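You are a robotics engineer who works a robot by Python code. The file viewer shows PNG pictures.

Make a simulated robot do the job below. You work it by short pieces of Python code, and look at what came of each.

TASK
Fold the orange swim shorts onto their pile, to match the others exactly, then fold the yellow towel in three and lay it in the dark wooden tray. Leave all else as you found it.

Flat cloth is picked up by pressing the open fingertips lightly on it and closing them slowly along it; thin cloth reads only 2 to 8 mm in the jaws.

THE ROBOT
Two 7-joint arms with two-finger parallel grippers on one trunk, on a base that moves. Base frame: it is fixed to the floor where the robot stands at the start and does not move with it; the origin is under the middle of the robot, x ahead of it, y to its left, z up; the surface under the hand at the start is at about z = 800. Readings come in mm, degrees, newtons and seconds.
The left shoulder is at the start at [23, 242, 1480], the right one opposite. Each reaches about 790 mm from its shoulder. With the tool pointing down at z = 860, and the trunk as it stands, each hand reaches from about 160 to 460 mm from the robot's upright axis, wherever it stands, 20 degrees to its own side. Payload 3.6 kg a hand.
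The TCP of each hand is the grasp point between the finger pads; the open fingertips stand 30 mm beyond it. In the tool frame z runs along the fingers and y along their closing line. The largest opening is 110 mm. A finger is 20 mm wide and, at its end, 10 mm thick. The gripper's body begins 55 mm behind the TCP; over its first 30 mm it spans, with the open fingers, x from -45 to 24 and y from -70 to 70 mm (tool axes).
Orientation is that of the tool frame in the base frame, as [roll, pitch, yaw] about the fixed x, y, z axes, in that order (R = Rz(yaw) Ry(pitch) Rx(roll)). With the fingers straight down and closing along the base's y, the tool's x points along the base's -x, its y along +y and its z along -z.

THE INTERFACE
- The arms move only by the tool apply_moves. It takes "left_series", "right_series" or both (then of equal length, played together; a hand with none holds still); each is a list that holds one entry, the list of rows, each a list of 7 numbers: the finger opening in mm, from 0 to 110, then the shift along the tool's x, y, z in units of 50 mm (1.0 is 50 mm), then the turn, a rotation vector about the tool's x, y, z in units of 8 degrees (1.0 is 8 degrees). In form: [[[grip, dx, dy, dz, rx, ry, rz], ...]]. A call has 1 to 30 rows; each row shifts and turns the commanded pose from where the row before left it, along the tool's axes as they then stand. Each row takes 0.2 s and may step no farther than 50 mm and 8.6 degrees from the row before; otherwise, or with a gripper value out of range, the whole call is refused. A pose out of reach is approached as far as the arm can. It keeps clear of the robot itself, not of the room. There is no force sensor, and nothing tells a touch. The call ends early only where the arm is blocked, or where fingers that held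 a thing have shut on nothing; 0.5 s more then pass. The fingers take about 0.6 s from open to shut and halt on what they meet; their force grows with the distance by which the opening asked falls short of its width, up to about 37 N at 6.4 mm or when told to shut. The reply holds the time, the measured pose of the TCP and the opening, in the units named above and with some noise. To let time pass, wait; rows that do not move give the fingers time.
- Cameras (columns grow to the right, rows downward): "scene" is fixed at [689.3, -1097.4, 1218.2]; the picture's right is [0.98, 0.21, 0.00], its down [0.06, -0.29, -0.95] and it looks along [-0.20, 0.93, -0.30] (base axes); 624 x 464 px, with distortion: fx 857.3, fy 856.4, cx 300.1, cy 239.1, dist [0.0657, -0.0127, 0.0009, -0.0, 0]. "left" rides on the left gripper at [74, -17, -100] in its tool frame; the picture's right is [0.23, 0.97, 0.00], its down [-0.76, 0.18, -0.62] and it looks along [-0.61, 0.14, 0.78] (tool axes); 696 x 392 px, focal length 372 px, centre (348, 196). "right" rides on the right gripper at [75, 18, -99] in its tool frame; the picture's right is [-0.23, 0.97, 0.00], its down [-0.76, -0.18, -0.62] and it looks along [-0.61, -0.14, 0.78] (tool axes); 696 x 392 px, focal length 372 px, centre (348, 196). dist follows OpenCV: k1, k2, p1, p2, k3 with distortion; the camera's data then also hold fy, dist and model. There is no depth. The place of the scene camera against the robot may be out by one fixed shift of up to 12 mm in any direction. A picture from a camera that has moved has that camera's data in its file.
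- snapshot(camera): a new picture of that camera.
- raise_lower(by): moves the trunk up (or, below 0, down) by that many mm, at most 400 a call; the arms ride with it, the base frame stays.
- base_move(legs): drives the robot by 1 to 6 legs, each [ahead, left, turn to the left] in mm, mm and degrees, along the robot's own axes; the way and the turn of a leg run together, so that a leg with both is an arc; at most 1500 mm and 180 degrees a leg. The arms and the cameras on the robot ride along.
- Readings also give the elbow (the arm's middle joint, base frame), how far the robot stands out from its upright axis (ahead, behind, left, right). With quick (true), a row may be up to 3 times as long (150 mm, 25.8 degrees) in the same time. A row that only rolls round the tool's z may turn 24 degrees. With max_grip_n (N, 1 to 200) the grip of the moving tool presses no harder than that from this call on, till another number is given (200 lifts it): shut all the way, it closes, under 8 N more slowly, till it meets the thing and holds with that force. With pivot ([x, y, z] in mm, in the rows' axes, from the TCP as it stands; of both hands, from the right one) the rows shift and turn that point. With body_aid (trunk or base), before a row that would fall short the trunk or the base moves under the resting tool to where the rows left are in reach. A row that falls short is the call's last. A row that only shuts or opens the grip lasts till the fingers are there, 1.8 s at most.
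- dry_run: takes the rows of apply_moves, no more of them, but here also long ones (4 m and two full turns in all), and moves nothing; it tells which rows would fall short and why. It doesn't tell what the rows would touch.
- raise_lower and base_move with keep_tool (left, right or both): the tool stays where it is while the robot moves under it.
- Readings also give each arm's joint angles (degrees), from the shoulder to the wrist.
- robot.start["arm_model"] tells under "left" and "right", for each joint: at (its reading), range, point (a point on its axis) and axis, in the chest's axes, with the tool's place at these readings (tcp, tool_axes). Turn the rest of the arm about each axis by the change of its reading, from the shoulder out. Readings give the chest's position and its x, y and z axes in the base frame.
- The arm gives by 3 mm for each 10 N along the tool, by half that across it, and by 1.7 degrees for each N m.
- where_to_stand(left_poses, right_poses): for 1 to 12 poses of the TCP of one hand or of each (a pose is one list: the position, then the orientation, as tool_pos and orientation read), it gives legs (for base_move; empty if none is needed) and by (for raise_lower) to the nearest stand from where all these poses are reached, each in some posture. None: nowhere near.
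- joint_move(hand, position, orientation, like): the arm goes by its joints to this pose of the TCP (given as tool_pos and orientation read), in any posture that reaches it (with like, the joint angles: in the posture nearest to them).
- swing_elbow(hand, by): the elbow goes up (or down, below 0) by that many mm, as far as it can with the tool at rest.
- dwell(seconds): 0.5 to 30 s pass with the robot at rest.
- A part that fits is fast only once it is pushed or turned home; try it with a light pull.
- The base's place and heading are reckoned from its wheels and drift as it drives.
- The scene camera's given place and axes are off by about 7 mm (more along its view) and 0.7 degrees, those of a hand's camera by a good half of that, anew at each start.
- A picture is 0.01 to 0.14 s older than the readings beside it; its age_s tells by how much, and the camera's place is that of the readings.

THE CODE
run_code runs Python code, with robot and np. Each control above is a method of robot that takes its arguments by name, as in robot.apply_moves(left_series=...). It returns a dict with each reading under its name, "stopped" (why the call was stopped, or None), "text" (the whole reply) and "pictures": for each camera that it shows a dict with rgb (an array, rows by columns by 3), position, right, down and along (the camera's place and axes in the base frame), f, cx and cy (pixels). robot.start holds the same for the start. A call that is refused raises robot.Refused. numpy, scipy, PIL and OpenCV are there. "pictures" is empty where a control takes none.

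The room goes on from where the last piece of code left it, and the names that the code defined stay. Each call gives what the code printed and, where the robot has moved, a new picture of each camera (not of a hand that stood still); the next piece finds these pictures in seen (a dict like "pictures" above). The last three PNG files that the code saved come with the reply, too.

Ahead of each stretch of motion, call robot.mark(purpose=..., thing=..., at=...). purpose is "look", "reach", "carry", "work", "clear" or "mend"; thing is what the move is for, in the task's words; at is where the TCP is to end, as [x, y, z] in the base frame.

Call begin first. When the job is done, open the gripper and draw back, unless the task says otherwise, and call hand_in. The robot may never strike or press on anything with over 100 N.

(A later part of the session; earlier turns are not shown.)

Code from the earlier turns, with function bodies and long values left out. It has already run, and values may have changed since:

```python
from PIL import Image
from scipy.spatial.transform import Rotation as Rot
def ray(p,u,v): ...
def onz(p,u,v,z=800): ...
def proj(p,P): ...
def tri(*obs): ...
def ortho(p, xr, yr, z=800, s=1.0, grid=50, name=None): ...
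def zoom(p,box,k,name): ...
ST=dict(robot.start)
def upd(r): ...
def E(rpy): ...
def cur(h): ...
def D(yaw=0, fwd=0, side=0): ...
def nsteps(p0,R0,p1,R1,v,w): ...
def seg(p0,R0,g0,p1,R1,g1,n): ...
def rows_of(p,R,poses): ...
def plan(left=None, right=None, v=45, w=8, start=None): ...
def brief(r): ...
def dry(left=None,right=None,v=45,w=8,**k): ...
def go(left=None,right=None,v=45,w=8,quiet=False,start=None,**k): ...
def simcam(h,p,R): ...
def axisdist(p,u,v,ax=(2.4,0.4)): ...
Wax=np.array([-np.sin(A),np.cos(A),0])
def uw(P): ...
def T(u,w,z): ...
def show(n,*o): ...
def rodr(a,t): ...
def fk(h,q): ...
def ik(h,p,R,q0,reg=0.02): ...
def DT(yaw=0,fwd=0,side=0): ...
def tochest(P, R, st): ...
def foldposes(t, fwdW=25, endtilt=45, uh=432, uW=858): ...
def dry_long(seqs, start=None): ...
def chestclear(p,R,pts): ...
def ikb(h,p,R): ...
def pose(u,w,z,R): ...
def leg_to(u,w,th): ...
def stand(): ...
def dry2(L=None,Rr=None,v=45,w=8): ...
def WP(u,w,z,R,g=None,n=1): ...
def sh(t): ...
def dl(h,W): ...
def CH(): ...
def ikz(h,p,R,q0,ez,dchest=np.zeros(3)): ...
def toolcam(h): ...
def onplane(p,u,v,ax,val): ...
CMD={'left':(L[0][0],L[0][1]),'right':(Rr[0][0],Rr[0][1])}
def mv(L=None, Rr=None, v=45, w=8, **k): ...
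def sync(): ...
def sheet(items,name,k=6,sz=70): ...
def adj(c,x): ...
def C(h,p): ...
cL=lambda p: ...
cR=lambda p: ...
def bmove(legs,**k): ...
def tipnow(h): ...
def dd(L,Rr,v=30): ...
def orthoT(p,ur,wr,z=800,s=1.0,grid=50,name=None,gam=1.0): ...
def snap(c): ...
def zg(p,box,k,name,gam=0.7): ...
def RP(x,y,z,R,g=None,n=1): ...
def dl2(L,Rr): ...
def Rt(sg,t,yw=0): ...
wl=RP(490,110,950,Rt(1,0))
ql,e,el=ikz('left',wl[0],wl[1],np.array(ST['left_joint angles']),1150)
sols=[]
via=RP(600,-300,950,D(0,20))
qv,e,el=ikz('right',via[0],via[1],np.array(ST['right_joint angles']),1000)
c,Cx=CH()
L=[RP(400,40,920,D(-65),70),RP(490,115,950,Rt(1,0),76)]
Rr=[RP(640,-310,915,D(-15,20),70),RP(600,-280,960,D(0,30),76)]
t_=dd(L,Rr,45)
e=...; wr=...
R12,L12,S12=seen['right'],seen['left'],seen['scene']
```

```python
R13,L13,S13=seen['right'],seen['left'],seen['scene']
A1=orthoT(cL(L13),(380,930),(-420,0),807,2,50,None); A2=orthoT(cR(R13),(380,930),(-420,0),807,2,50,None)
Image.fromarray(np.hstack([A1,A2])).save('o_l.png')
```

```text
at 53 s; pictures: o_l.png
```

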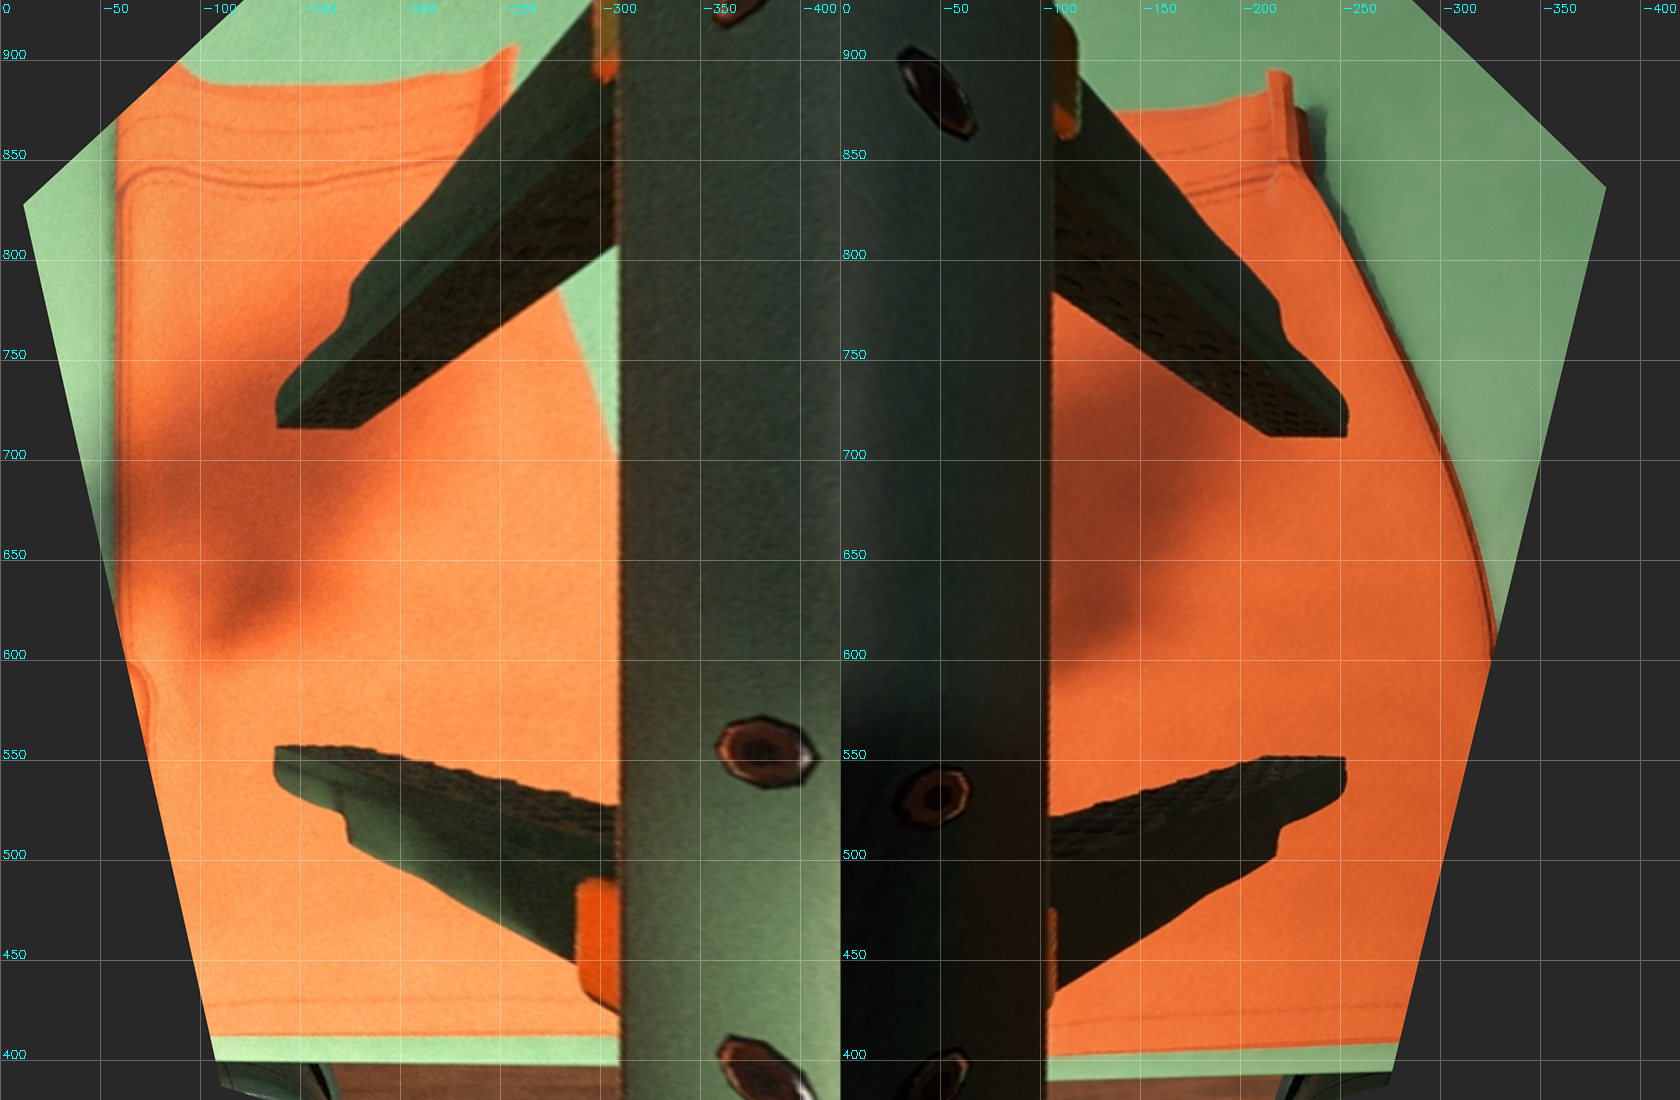

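```python
def press(tg,Rs,z0,give=2.5,step=3,nmax=5,g=None,first=4):
    # tg: hand->(u,w); go down to z0, then step until each arm gives
    z=dict(z0); base={h:(cur(h)[0]-CMD[h][0])[2] for h in tg}; done={h:False for h in tg}
    for i in range(nmax):
        W={h:[WP(*tg[h],z[h],Rs[h],g,first if i==0 else 1)] for h in tg}
        r=mv(W.get('left'),W.get('right'),v=30)
        d={h:(cur(h)[0]-CMD[h][0])[2]-base[h] for h in tg}; print('   z',z,'give',{h:round(x,1) for h,x in d.items()})
        for h in tg:
            done[h]=d[h]>give-0.7
            if not done[h]: z[h]-=step if d[h]<0.8 else give-d[h]+0.5
        if all(done.values()) or r['stopped']: break
    return z
RA={'left':DT(-90),'right':DT(90)}
tg={'left':(615,-92),'right':(611,-298)}
zz=press(tg,RA,{'left':802,'right':801},give=3,first=6)
```

```text
t 54.5 stopped None
  left tip uw [613.8 -91.9 805.6] err [-1.3 -0.   3.6] 0.3 gap 74.5 elbow [431. 129. 991.] q [  55.   19.  -58.   90.   93. -126.    9.]
  right tip uw [ 610.4 -298.1  803.1] err [-0.6 -0.   2.1] 0.2 gap 75.9 elbow [ 464. -543. 1065.] q [  73.   26.  -85.   90.   99. -101.    6.]
   z {'left': 802, 'right': 801} give {'left': np.float64(4.5), 'right': np.float64(2.1)}
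t 55.0 stopped None
  left tip uw [613.6 -91.8 805.6] err [-1.5  0.   3.6] 0.3 gap 74.5 elbow [430. 129. 990.] q [  55.   19.  -58.   90.   93. -126.    9.]
  right tip uw [ 610.5 -298.1  802.8] err [-0.5  0.   3.2] 0.2 gap 75.9 elbow [ 464. -543. 1064.] q [  73.   26.  -85.   90.   99. -101.    6.]
   z {'left': 802, 'right': np.float64(799.5999061636472)} give {'left': np.float64(4.5), 'right': np.float64(3.2)}
at 55 s; pictures: scene, right, left
```

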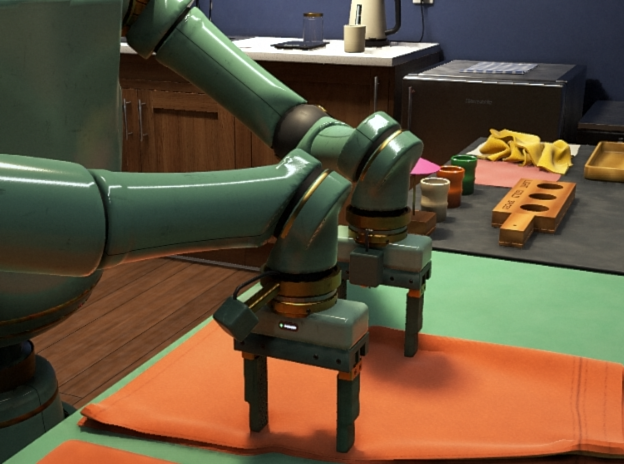

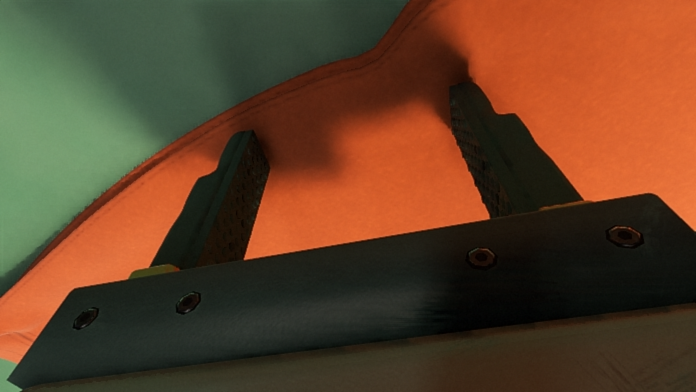

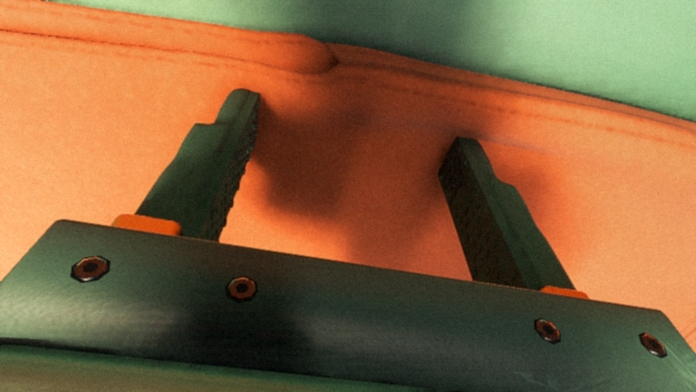

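```python
r=mv([WP(615,-92,803,RA['left'],0,11),(None,None,0,2)],[WP(611,-298,800,RA['right'],0,11),(None,None,0,2)])
```

```text
t 58.8 stopped None
  left tip uw [612.2 -93.9 805.9] err [-2.8 -1.9  2.9] 0.2 gap 9.7 elbow [431. 128. 990.] q [  55.   19.  -58.   90.   93. -126.   10.]
  right tip uw [ 610.8 -296.5  805.4] err [-0.4  1.5  5.4] 0.5 gap 8.4 elbow [ 464. -543. 1065.] q [  74.   26.  -85.   91.   99. -101.    6.]
at 59 s; pictures: scene, right, left
```

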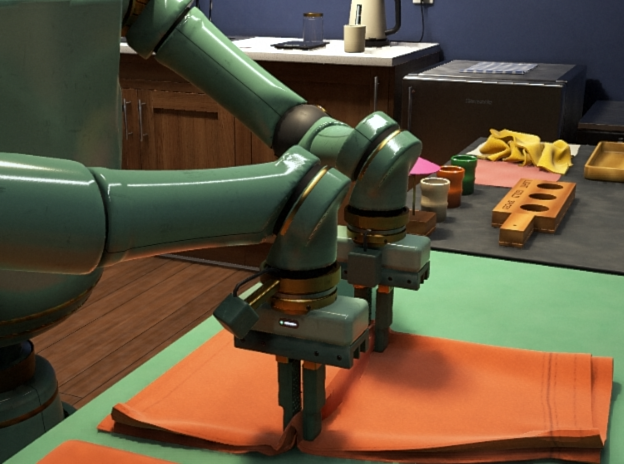

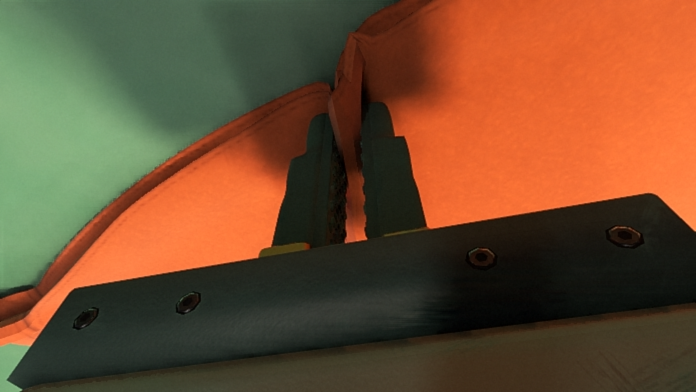

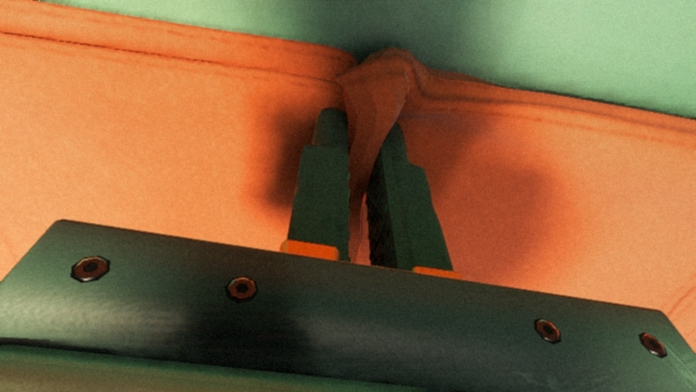

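```python
R14,L14,S14=seen['right'],seen['left'],seen['scene']
zg(S14,(80,330,624,464),2.9,'z1.png'); zg(S14,(230,390,360,464),10,'z2.png',0.6); zg(R14,(270,0,430,160),6,'z3.png',0.6)
```

```text
at 59 s; pictures: z1.png, z2.png, z3.png
```

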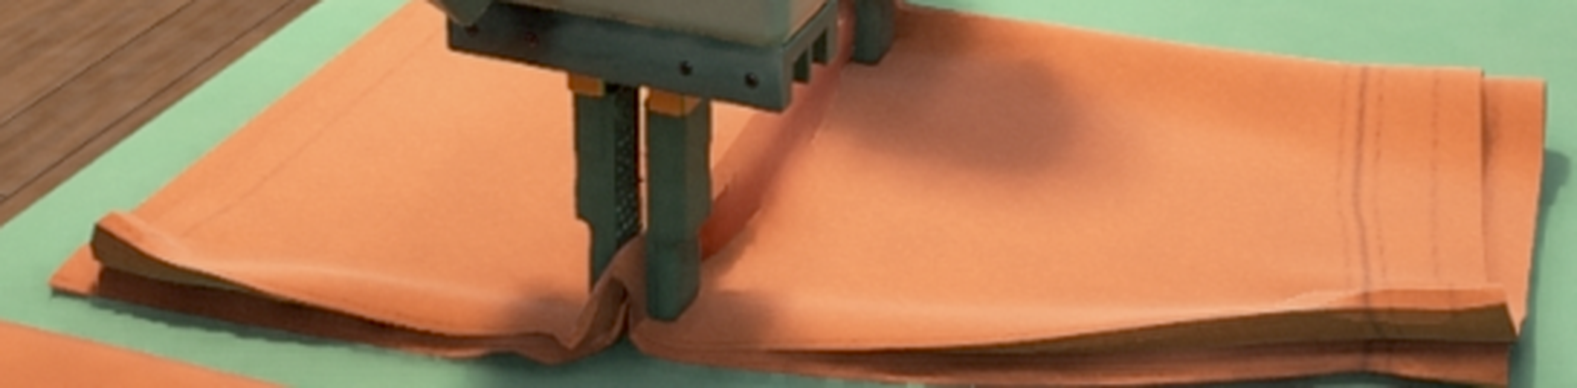

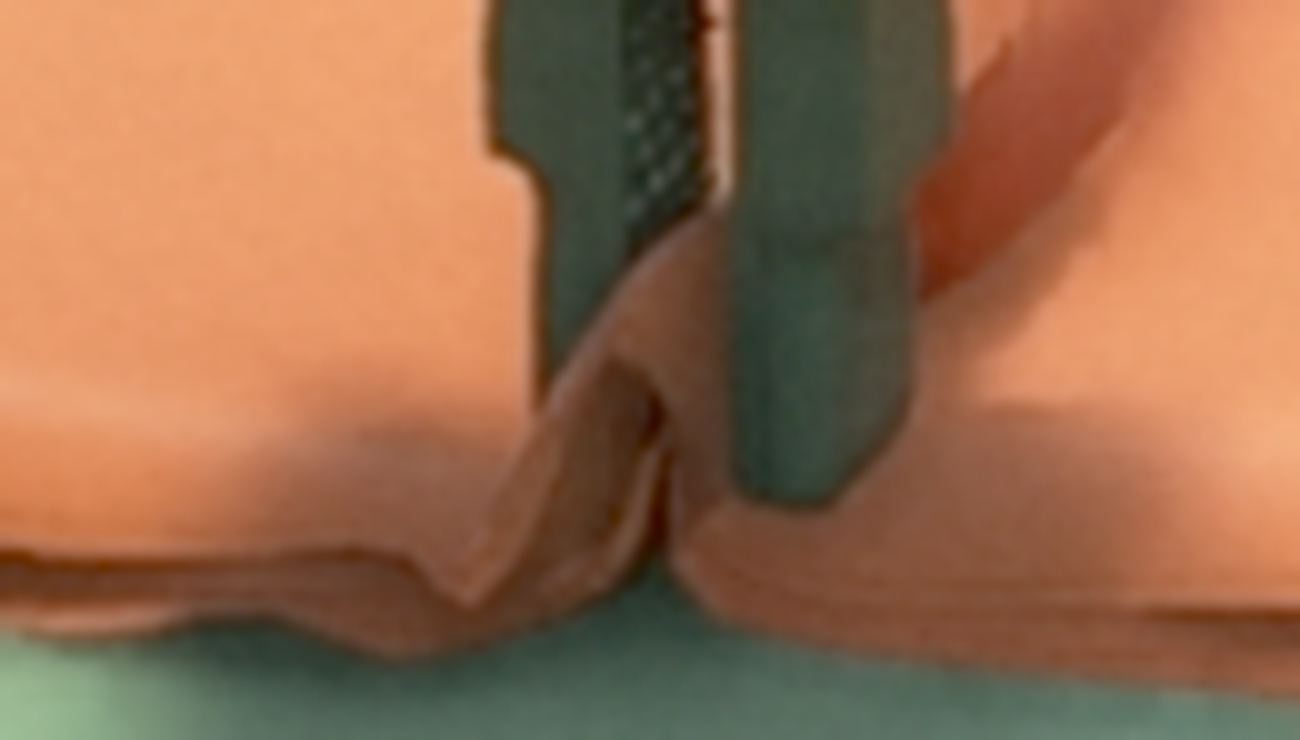

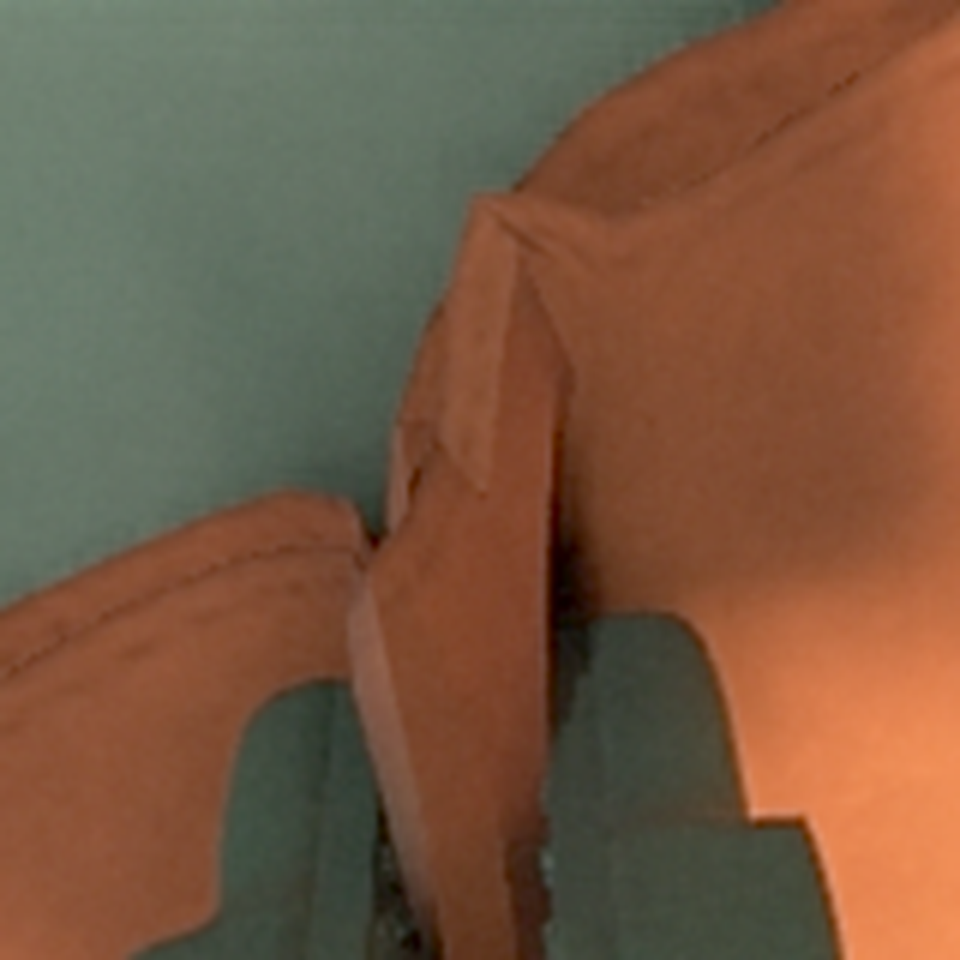

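```python
def RtT(sg,t,yw=0): return Rot.from_euler('z',-12,degrees=True)*Rt(sg,t,yw)
robot.mark(purpose='carry',thing='orange swim shorts',at=list(T(470,-560,860).round()))
L=[WP(615,-92,830,RtT(1,0),0,2),WP(618,-92,950,RtT(1,3),0)]; Rr=[WP(611,-298,828,RtT(-1,0),0,2),WP(616,-298,948,RtT(-1,3),0)]
r=mv(L,Rr,v=25)
```

```text
t 60.8 stopped None
  left tip uw [616.6 -93.  948.5] err [-1.1 -1.  -1.5] 0.5 gap 9.2 elbow [ 478.  153. 1087.] q [  76.   24.  -64.  100.  121. -137.   30.]
  right tip uw [ 614.7 -297.9  947.5] err [-1.3  0.1 -0.5] 0.2 gap 6.5 elbow [ 481. -560. 1154.] q [  91.   29.  -84.  101.  118. -113.   18.]
at 61 s; pictures: scene, right, left
```

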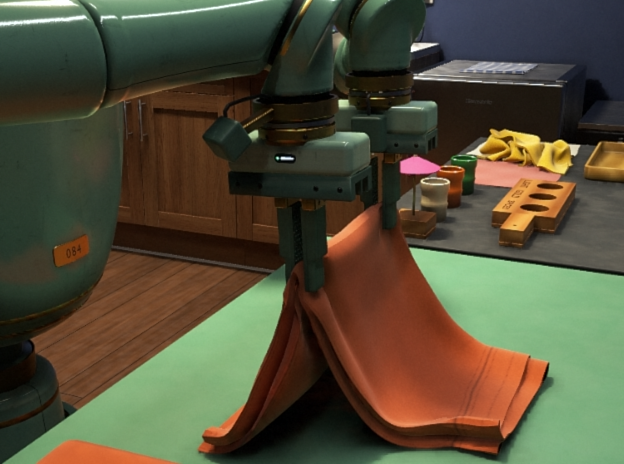

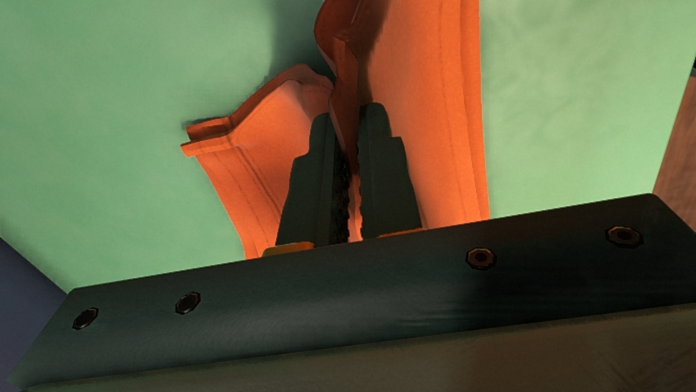

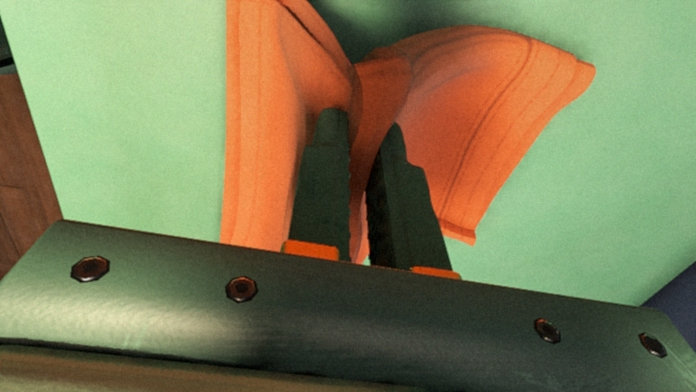

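```python
L=[WP(650,-92,1030,RtT(1,10),0),WP(700,-92,1105,RtT(1,20),0)]; Rr=[WP(648,-298,1028,RtT(-1,10),0),WP(698,-298,1103,RtT(-1,20),0)]
t_=dd(L,Rr,25); print(t_)
if 'every row' in t_: r=mv(L,Rr,v=25)
```

```text
8 every row is in reach
t 63.1 stopped None
  left tip uw [ 699.5  -92.4 1103.1] err [-0.4 -0.5 -1.9] 0.3 gap 9.2 elbow [ 501.  135. 1181.] q [  95.   20.  -62.   90.  120. -139.   24.]
  right tip uw [ 697.8 -297.5 1102.7] err [-0.2  0.4 -0.3] 0.3 gap 6.5 elbow [ 488. -543. 1230.] q [ 106.   26.  -78.   91.  119. -119.   14.]
at 63 s; pictures: scene, right, left
```

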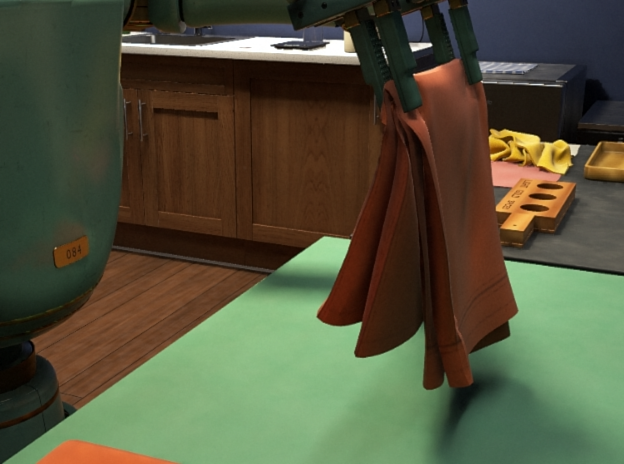

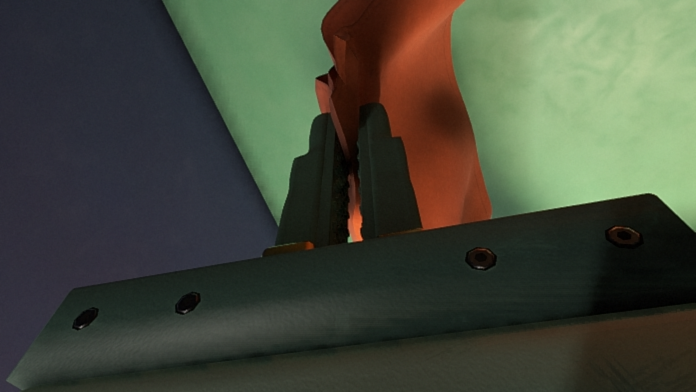

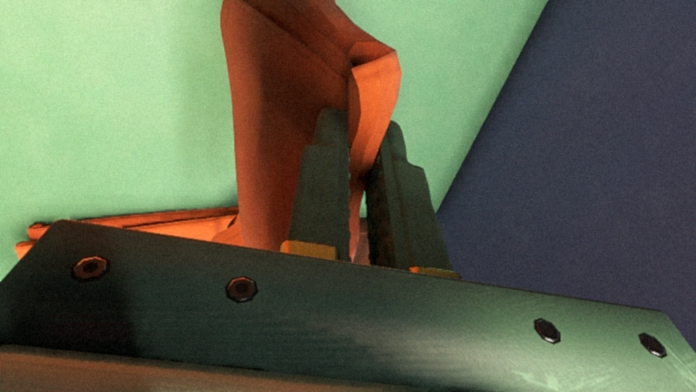

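```python
S15=snap('scene'); zg(S15,(280,40,560,420),3,'z1.png')
def onw(p,u,v,w):
    o,d=ray(p,u,v); t=(w-o@Wax)/(d@Wax); return uw(o+t*d)
print('tip check',onw(S15,411,110,-298),onw(S15,474,83,-92))
print('wb',onw(S15,432,389,-235),onw(S15,460,387,-235),onw(S15,517,313,-55),onw(S15,509,336,-55),'hem',onw(S15,318,317,-350),onw(S15,356,356,-350))
```

```text
tip check [ 712.  -298.  1116.2] [ 712.   -92.  1112.9]
wb [ 722.9 -235.   852.9] [ 748.3 -235.   860.4] [764.6 -55.  867.3] [758.1 -55.  839.4] hem [ 658.1 -350.   956.2] [ 690.7 -350.   928.8]
at 66 s; pictures: z1.png
```

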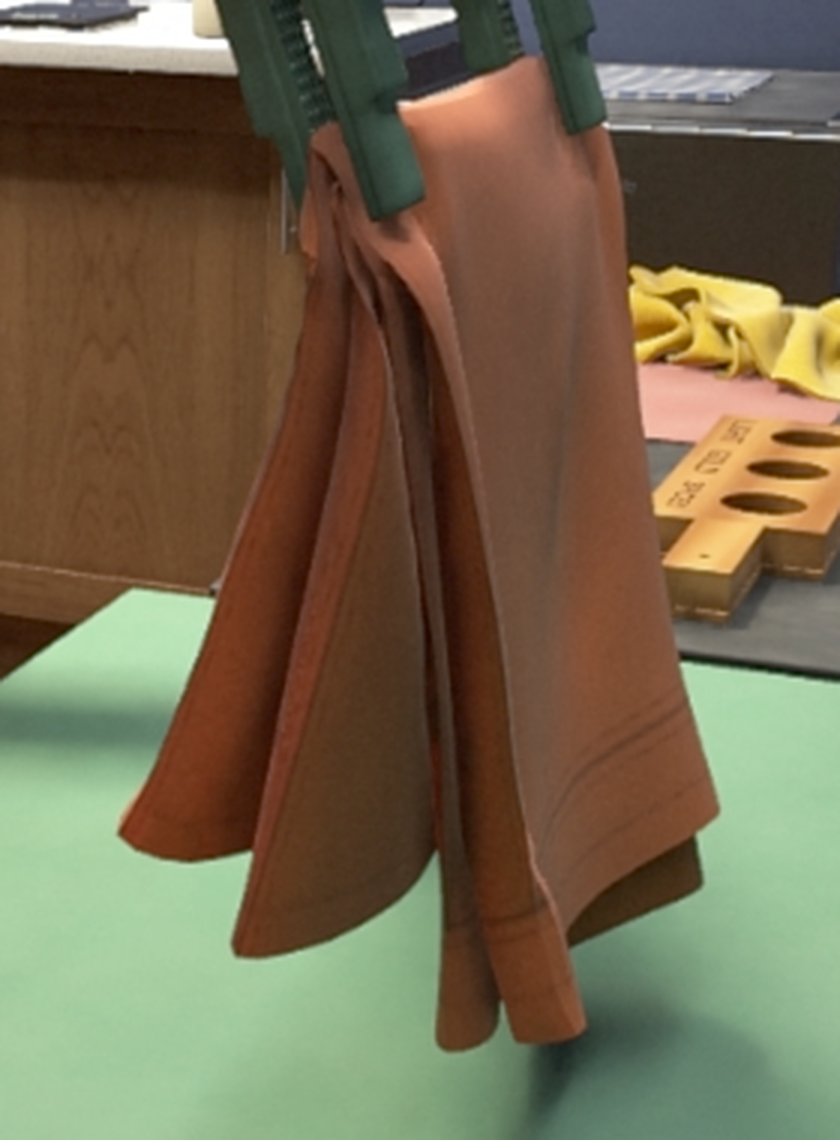

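```python
zg(L12,(0,0,300,220),4,'z1.png',0.5)
print('feet',uw(onz(cL(L12),110,78,0)),uw(onz(cL(L12),155,85,0)))
def seq(sg):
    y=103*sg; dz=0 if sg>0 else -2
    return [RP(x,y,z+dz,Rt(sg,t)) for x,z,t in((620,1140,35),(790,1125,55),(760,1075,58),(705,1005,58),(630,985,58),(560,945,58),(510,895,58),(480,850,58),(430,875,55))]
print(dl2(seq(1),seq(-1)))
```

```text
feet [ 353.9 -831.3    0. ] [ 436.3 -732.6    0. ]
every row is in reach
at 66 s; pictures: scene, z1.png
```

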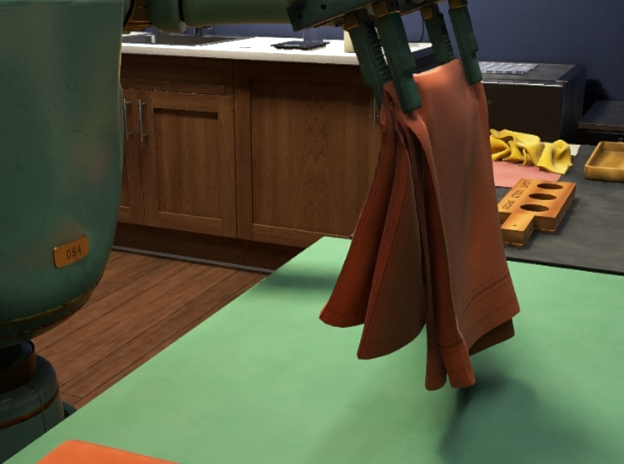

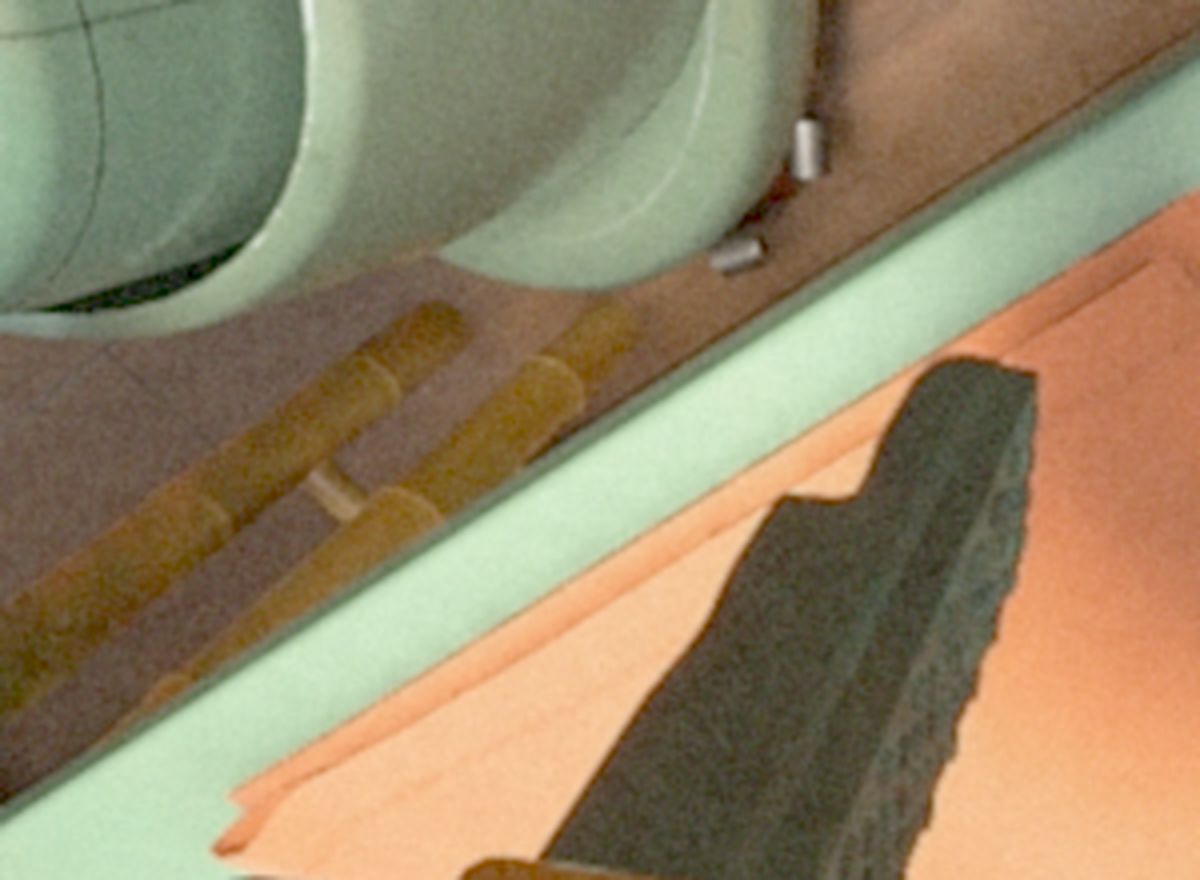

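```python
print(tipnow('left'),tipnow('right'),stand())
L=[WP(725,-92,1148,RtT(1,35),0,3)]; Rr=[WP(723,-298,1146,RtT(-1,35),0,3)]
t_=dd(L,Rr,25); print(t_)
if 'every row' in t_:
    robot.mark(purpose='carry',thing='orange swim shorts',at=list(T(470,-555,865).round()))
    r=mv(L,Rr,v=25)
    if not r['stopped']: r=bmove([leg_to(12,-580,4.2)])
```

```text
[ 699.5  -92.4 1103.1] [ 697.8 -297.5 1102.7] (array([ 129.4, -185.9]), -0.40000000000000036)
3 every row is in reach
t 67.3 stopped None
  left tip uw [ 724.9  -93.  1147.1] err [ 0.  -1.  -0.8] 0.3 gap 6.2 elbow [ 502.  131. 1174.] q [  93.   20.  -56.   95.  104. -138.   21.]
  right tip uw [ 722.4 -297.8 1144.9] err [-0.4  0.  -1. ] 0.4 gap 6.5 elbow [ 484. -549. 1235.] q [ 106.   27.  -75.   97.  105. -116.   14.]
  left tip uw [ 601.8 -449.3 1146.5] [145.3, 0.1, 82.5] gap 6.2 elbow [ 362. -242. 1173.] q [  93.   20.  -56.   95.  105. -138.   21.]
  right tip uw [ 615.3 -653.8 1145.5] [-145.4, 0.2, -97.3] gap 6.5 elbow [ 398. -922. 1235.] q [ 106.   27.  -75.   96.  105. -116.   14.]
t 70.9 stopped None stand (array([  10.8, -594.3]), 4.3) chest [-57.9, -589.4, 1189.9] [610.0, 310.0, 400.0, 430.0]
at 71 s; pictures: scene, right, left
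```

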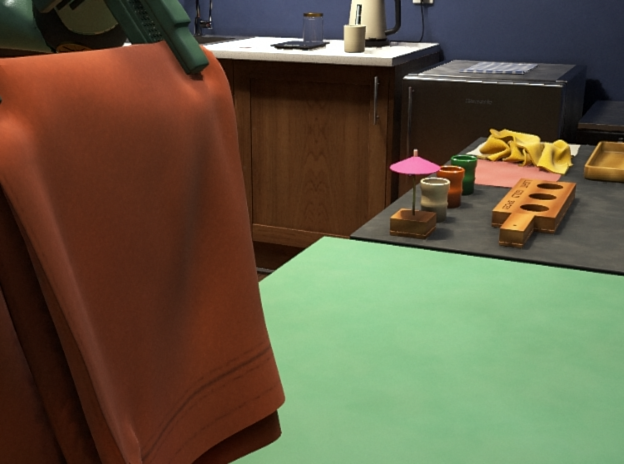

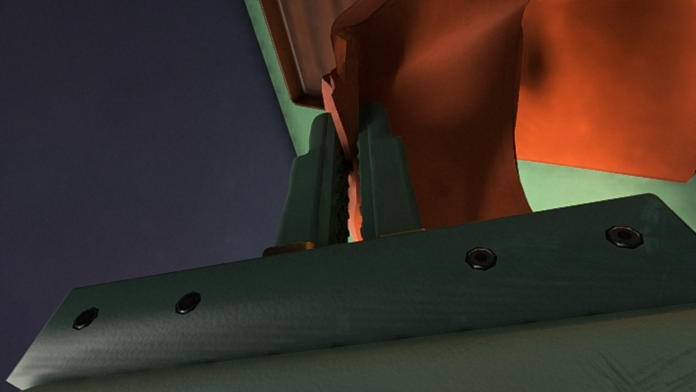

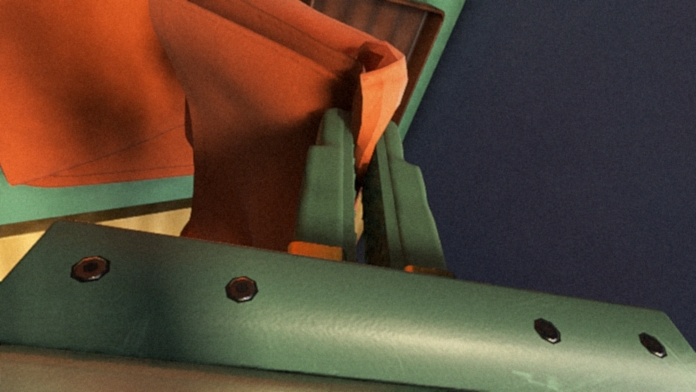

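```python
R16,L16,S16=seen['right'],seen['left'],seen['scene']
A1=orthoT(cL(L16),(400,1050),(-820,-330),824,1.6,50,None,0.7); A2=orthoT(cR(R16),(400,1050),(-820,-330),824,1.6,50,None,0.7)
Image.fromarray(np.hstack([A1,A2])).save('o_l.png')
print('near right',uw(onz(cL(L16),8,183,822)),'left edge',uw(onz(cR(R16),520,159,824)),uw(onz(cR(R16),690,180,824)),'tray',uw(onz(cL(L16),444,12,848)),uw(onz(cR(R16),293,103,848)))
```

```text
near right [ 469.6 -694.1  822. ] left edge [ 610.7 -415.1  824. ] [ 445.9 -433.2  824. ] tray [ 988.4 -445.8  848. ] [ 972.7 -450.5  848. ]
at 71 s; pictures: o_l.png
```

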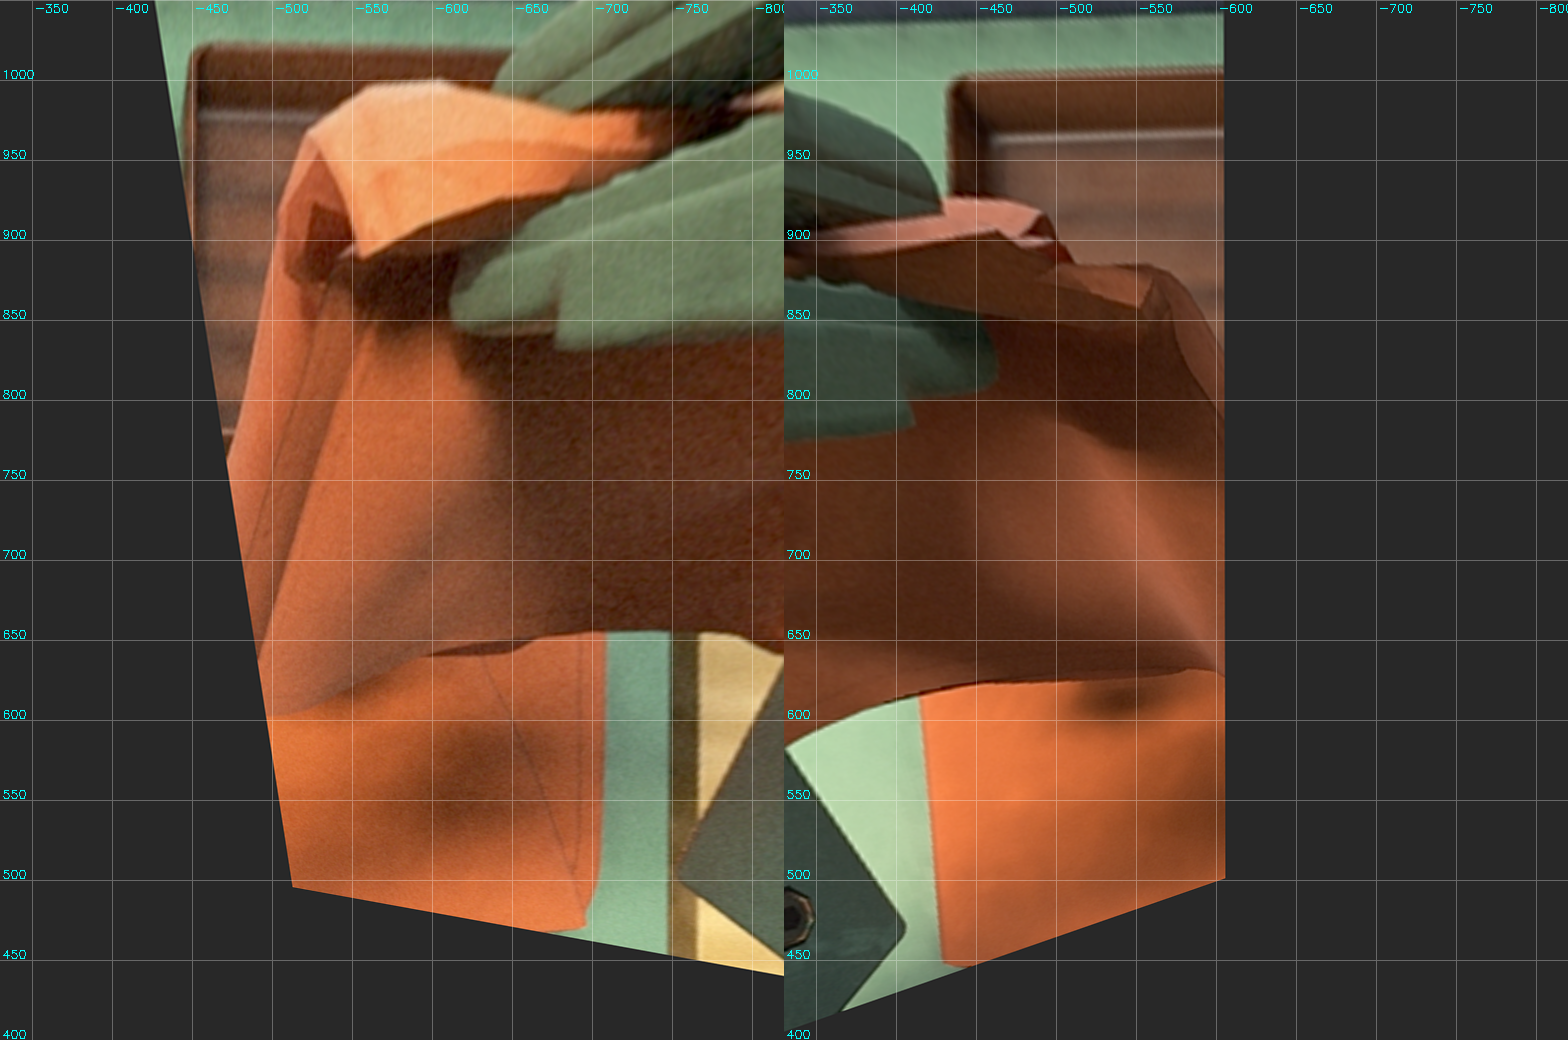

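```python
PA=np.radians(4.3); pa=np.array([np.cos(PA),np.sin(PA)]); pb=np.array([-np.sin(PA),np.cos(PA)]); PO=np.array([482,-455.])
def lay(path,g=0):
    L=[WP(*(PO+s_*pa),z,RtT(1,t,4.3),g) for s_,z,t in path]; Rr=[WP(*(PO+(s_-2)*pa-205.5*pb),z-1,RtT(-1,t,4.3),g) for s_,z,t in path]; return L,Rr
path=[(300,1135,53),(285,1088,58),(225,1012,58),(150,985,58),(80,945,58),(30,895,58),(0,852,58)]
t_=dd(*lay(path),28); print(t_)
if 'every row' in t_: r=mv(*lay(path[:4]),v=28)
```

```text
24 every row is in reach
t 76.2 stopped None
  left tip uw [ 630.6 -444.4  983.4] err [-0.8 -0.5 -1.3] 0.7 gap 6.2 elbow [ 300. -222. 1019.] q [  60.   24.  -59.  107.   38. -100.    2.]
  right tip uw [ 643.1 -647.7  981.9] err [-1.8  1.  -2. ] 0.3 gap 6.5 elbow [ 376. -940. 1084.] q [ 76.  30. -79. 108.  44. -96.  16.]
at 76 s; pictures: scene, right, left
```

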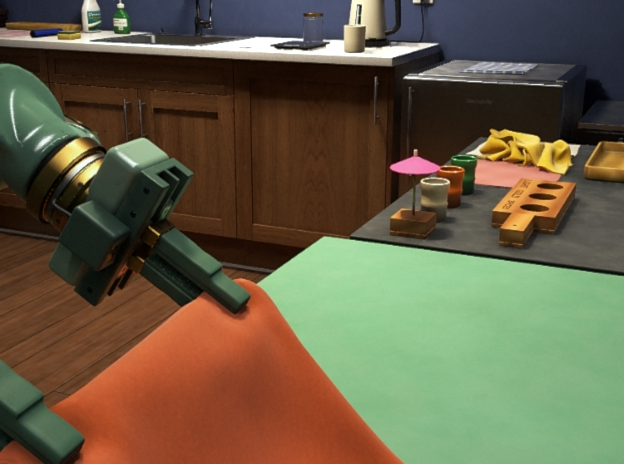

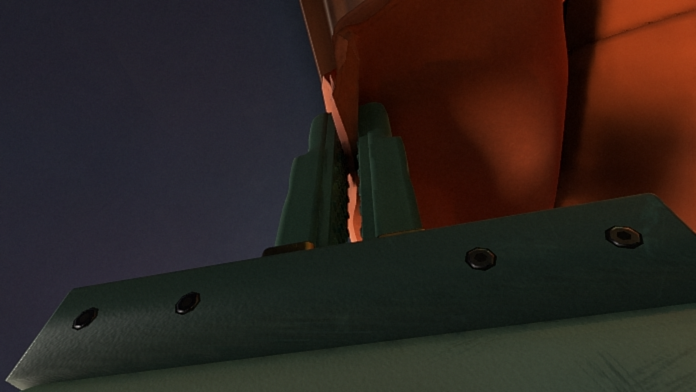

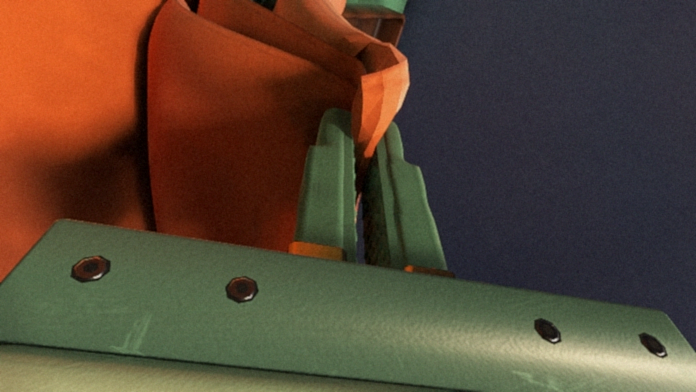

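```python
R17,L17=seen['right'],seen['left']
print([tuple(uw(onz(cL(L17),u,v,830))[:2]) for u,v in((165,5),(149,60),(150,160),(155,225))],[tuple(uw(onz(cR(R17),u,v,830))[:2]) for u,v in((563,5),(567,90),(555,200))])
r=mv(*lay(path[4:6]+[(8,862,58)]),v=22)
```

```text
[(np.float64(665.3), np.float64(-445.0)), (np.float64(654.1), np.float64(-476.2)), (np.float64(652.3), np.float64(-547.4)), (np.float64(654.5), np.float64(-610.5))] [(np.float64(660.0), np.float64(-644.8)), (np.float64(647.4), np.float64(-597.4)), (np.float64(638.0), np.float64(-509.2))]
t 79.3 stopped None
  left tip uw [ 488.7 -455.2  862. ] err [-1.2 -0.6  0.2] 0.6 gap 6.2 elbow [ 208. -197.  950.] q [  39.   31.  -72.  123.   16. -104.   18.]
  right tip uw [ 501.1 -658.9  860.5] err [-2.2  0.5 -0.5] 0.3 gap 6.5 elbow [ 318. -963. 1004.] q [  57.   34.  -92.  124.   25. -109.   36.]
at 79 s; pictures: scene, right, left
```

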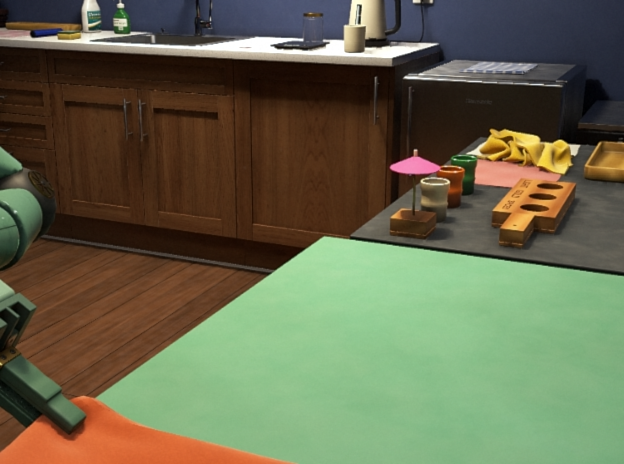

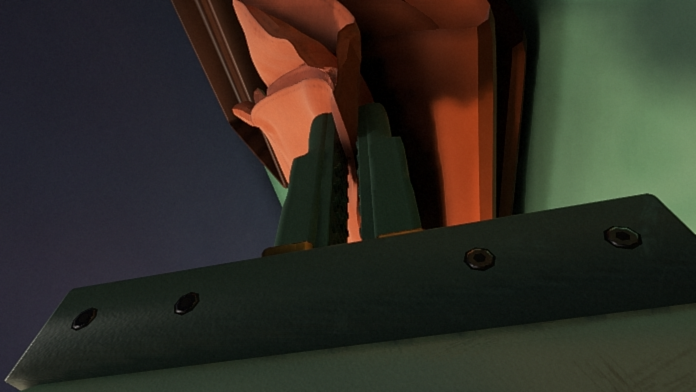

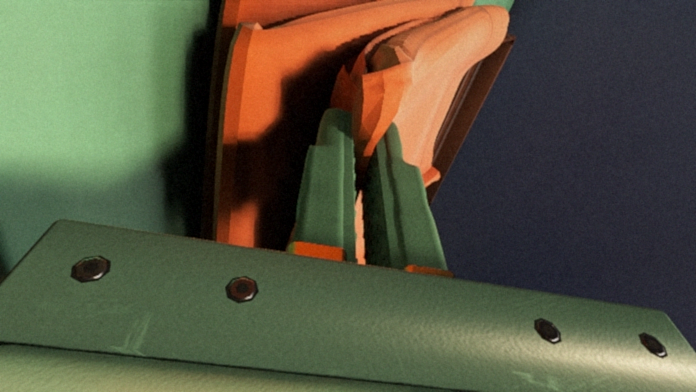

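```python
R18,L18=seen['right'],seen['left']
zg(L18,(180,0,530,270),4,'z1.png',0.6); zg(R18,(190,0,560,270),4,'z2.png',0.6)
a,b=cL(L18),cR(R18)
for z in(822,828): print(z,'near left',uw(onz(a,240,24,z)),'front',uw(onz(a,227,200,z)),'| near right',uw(onz(b,488,5,z)),'front',uw(onz(b,480,200,z)))
print('left edge of pile',uw(onz(a,300,18,826)))
for z in(850,870): print(z,'our fold, left end',uw(onz(a,360,72,z)),uw(onz(a,412,62,z)),'wb left',uw(onz(a,505,15,z-15)))
```

```text
822 near left [ 464.3 -427.7  822. ] front [ 466.9 -502.1  822. ] | near right [ 470.8 -699.1  822. ] front [ 468.9 -619.   822. ]
828 near left [ 458.  -425.6  828. ] front [ 460.5 -495.1  828. ] | near right [ 465.7 -701.7  828. ] front [ 463.8 -626.7  828. ]
left edge of pile [ 490.2 -424.7  826. ]
850 our fold, left end [ 502.4 -437.2  850. ] [ 558.9 -438.8  850. ] wb left [ 853.5 -420.7  835. ]
870 our fold, left end [ 460.3 -424.1  870. ] [ 499.1 -425.2  870. ] wb left [ 730.5 -414.3  855. ]
at 79 s; pictures: z1.png, z2.png
```

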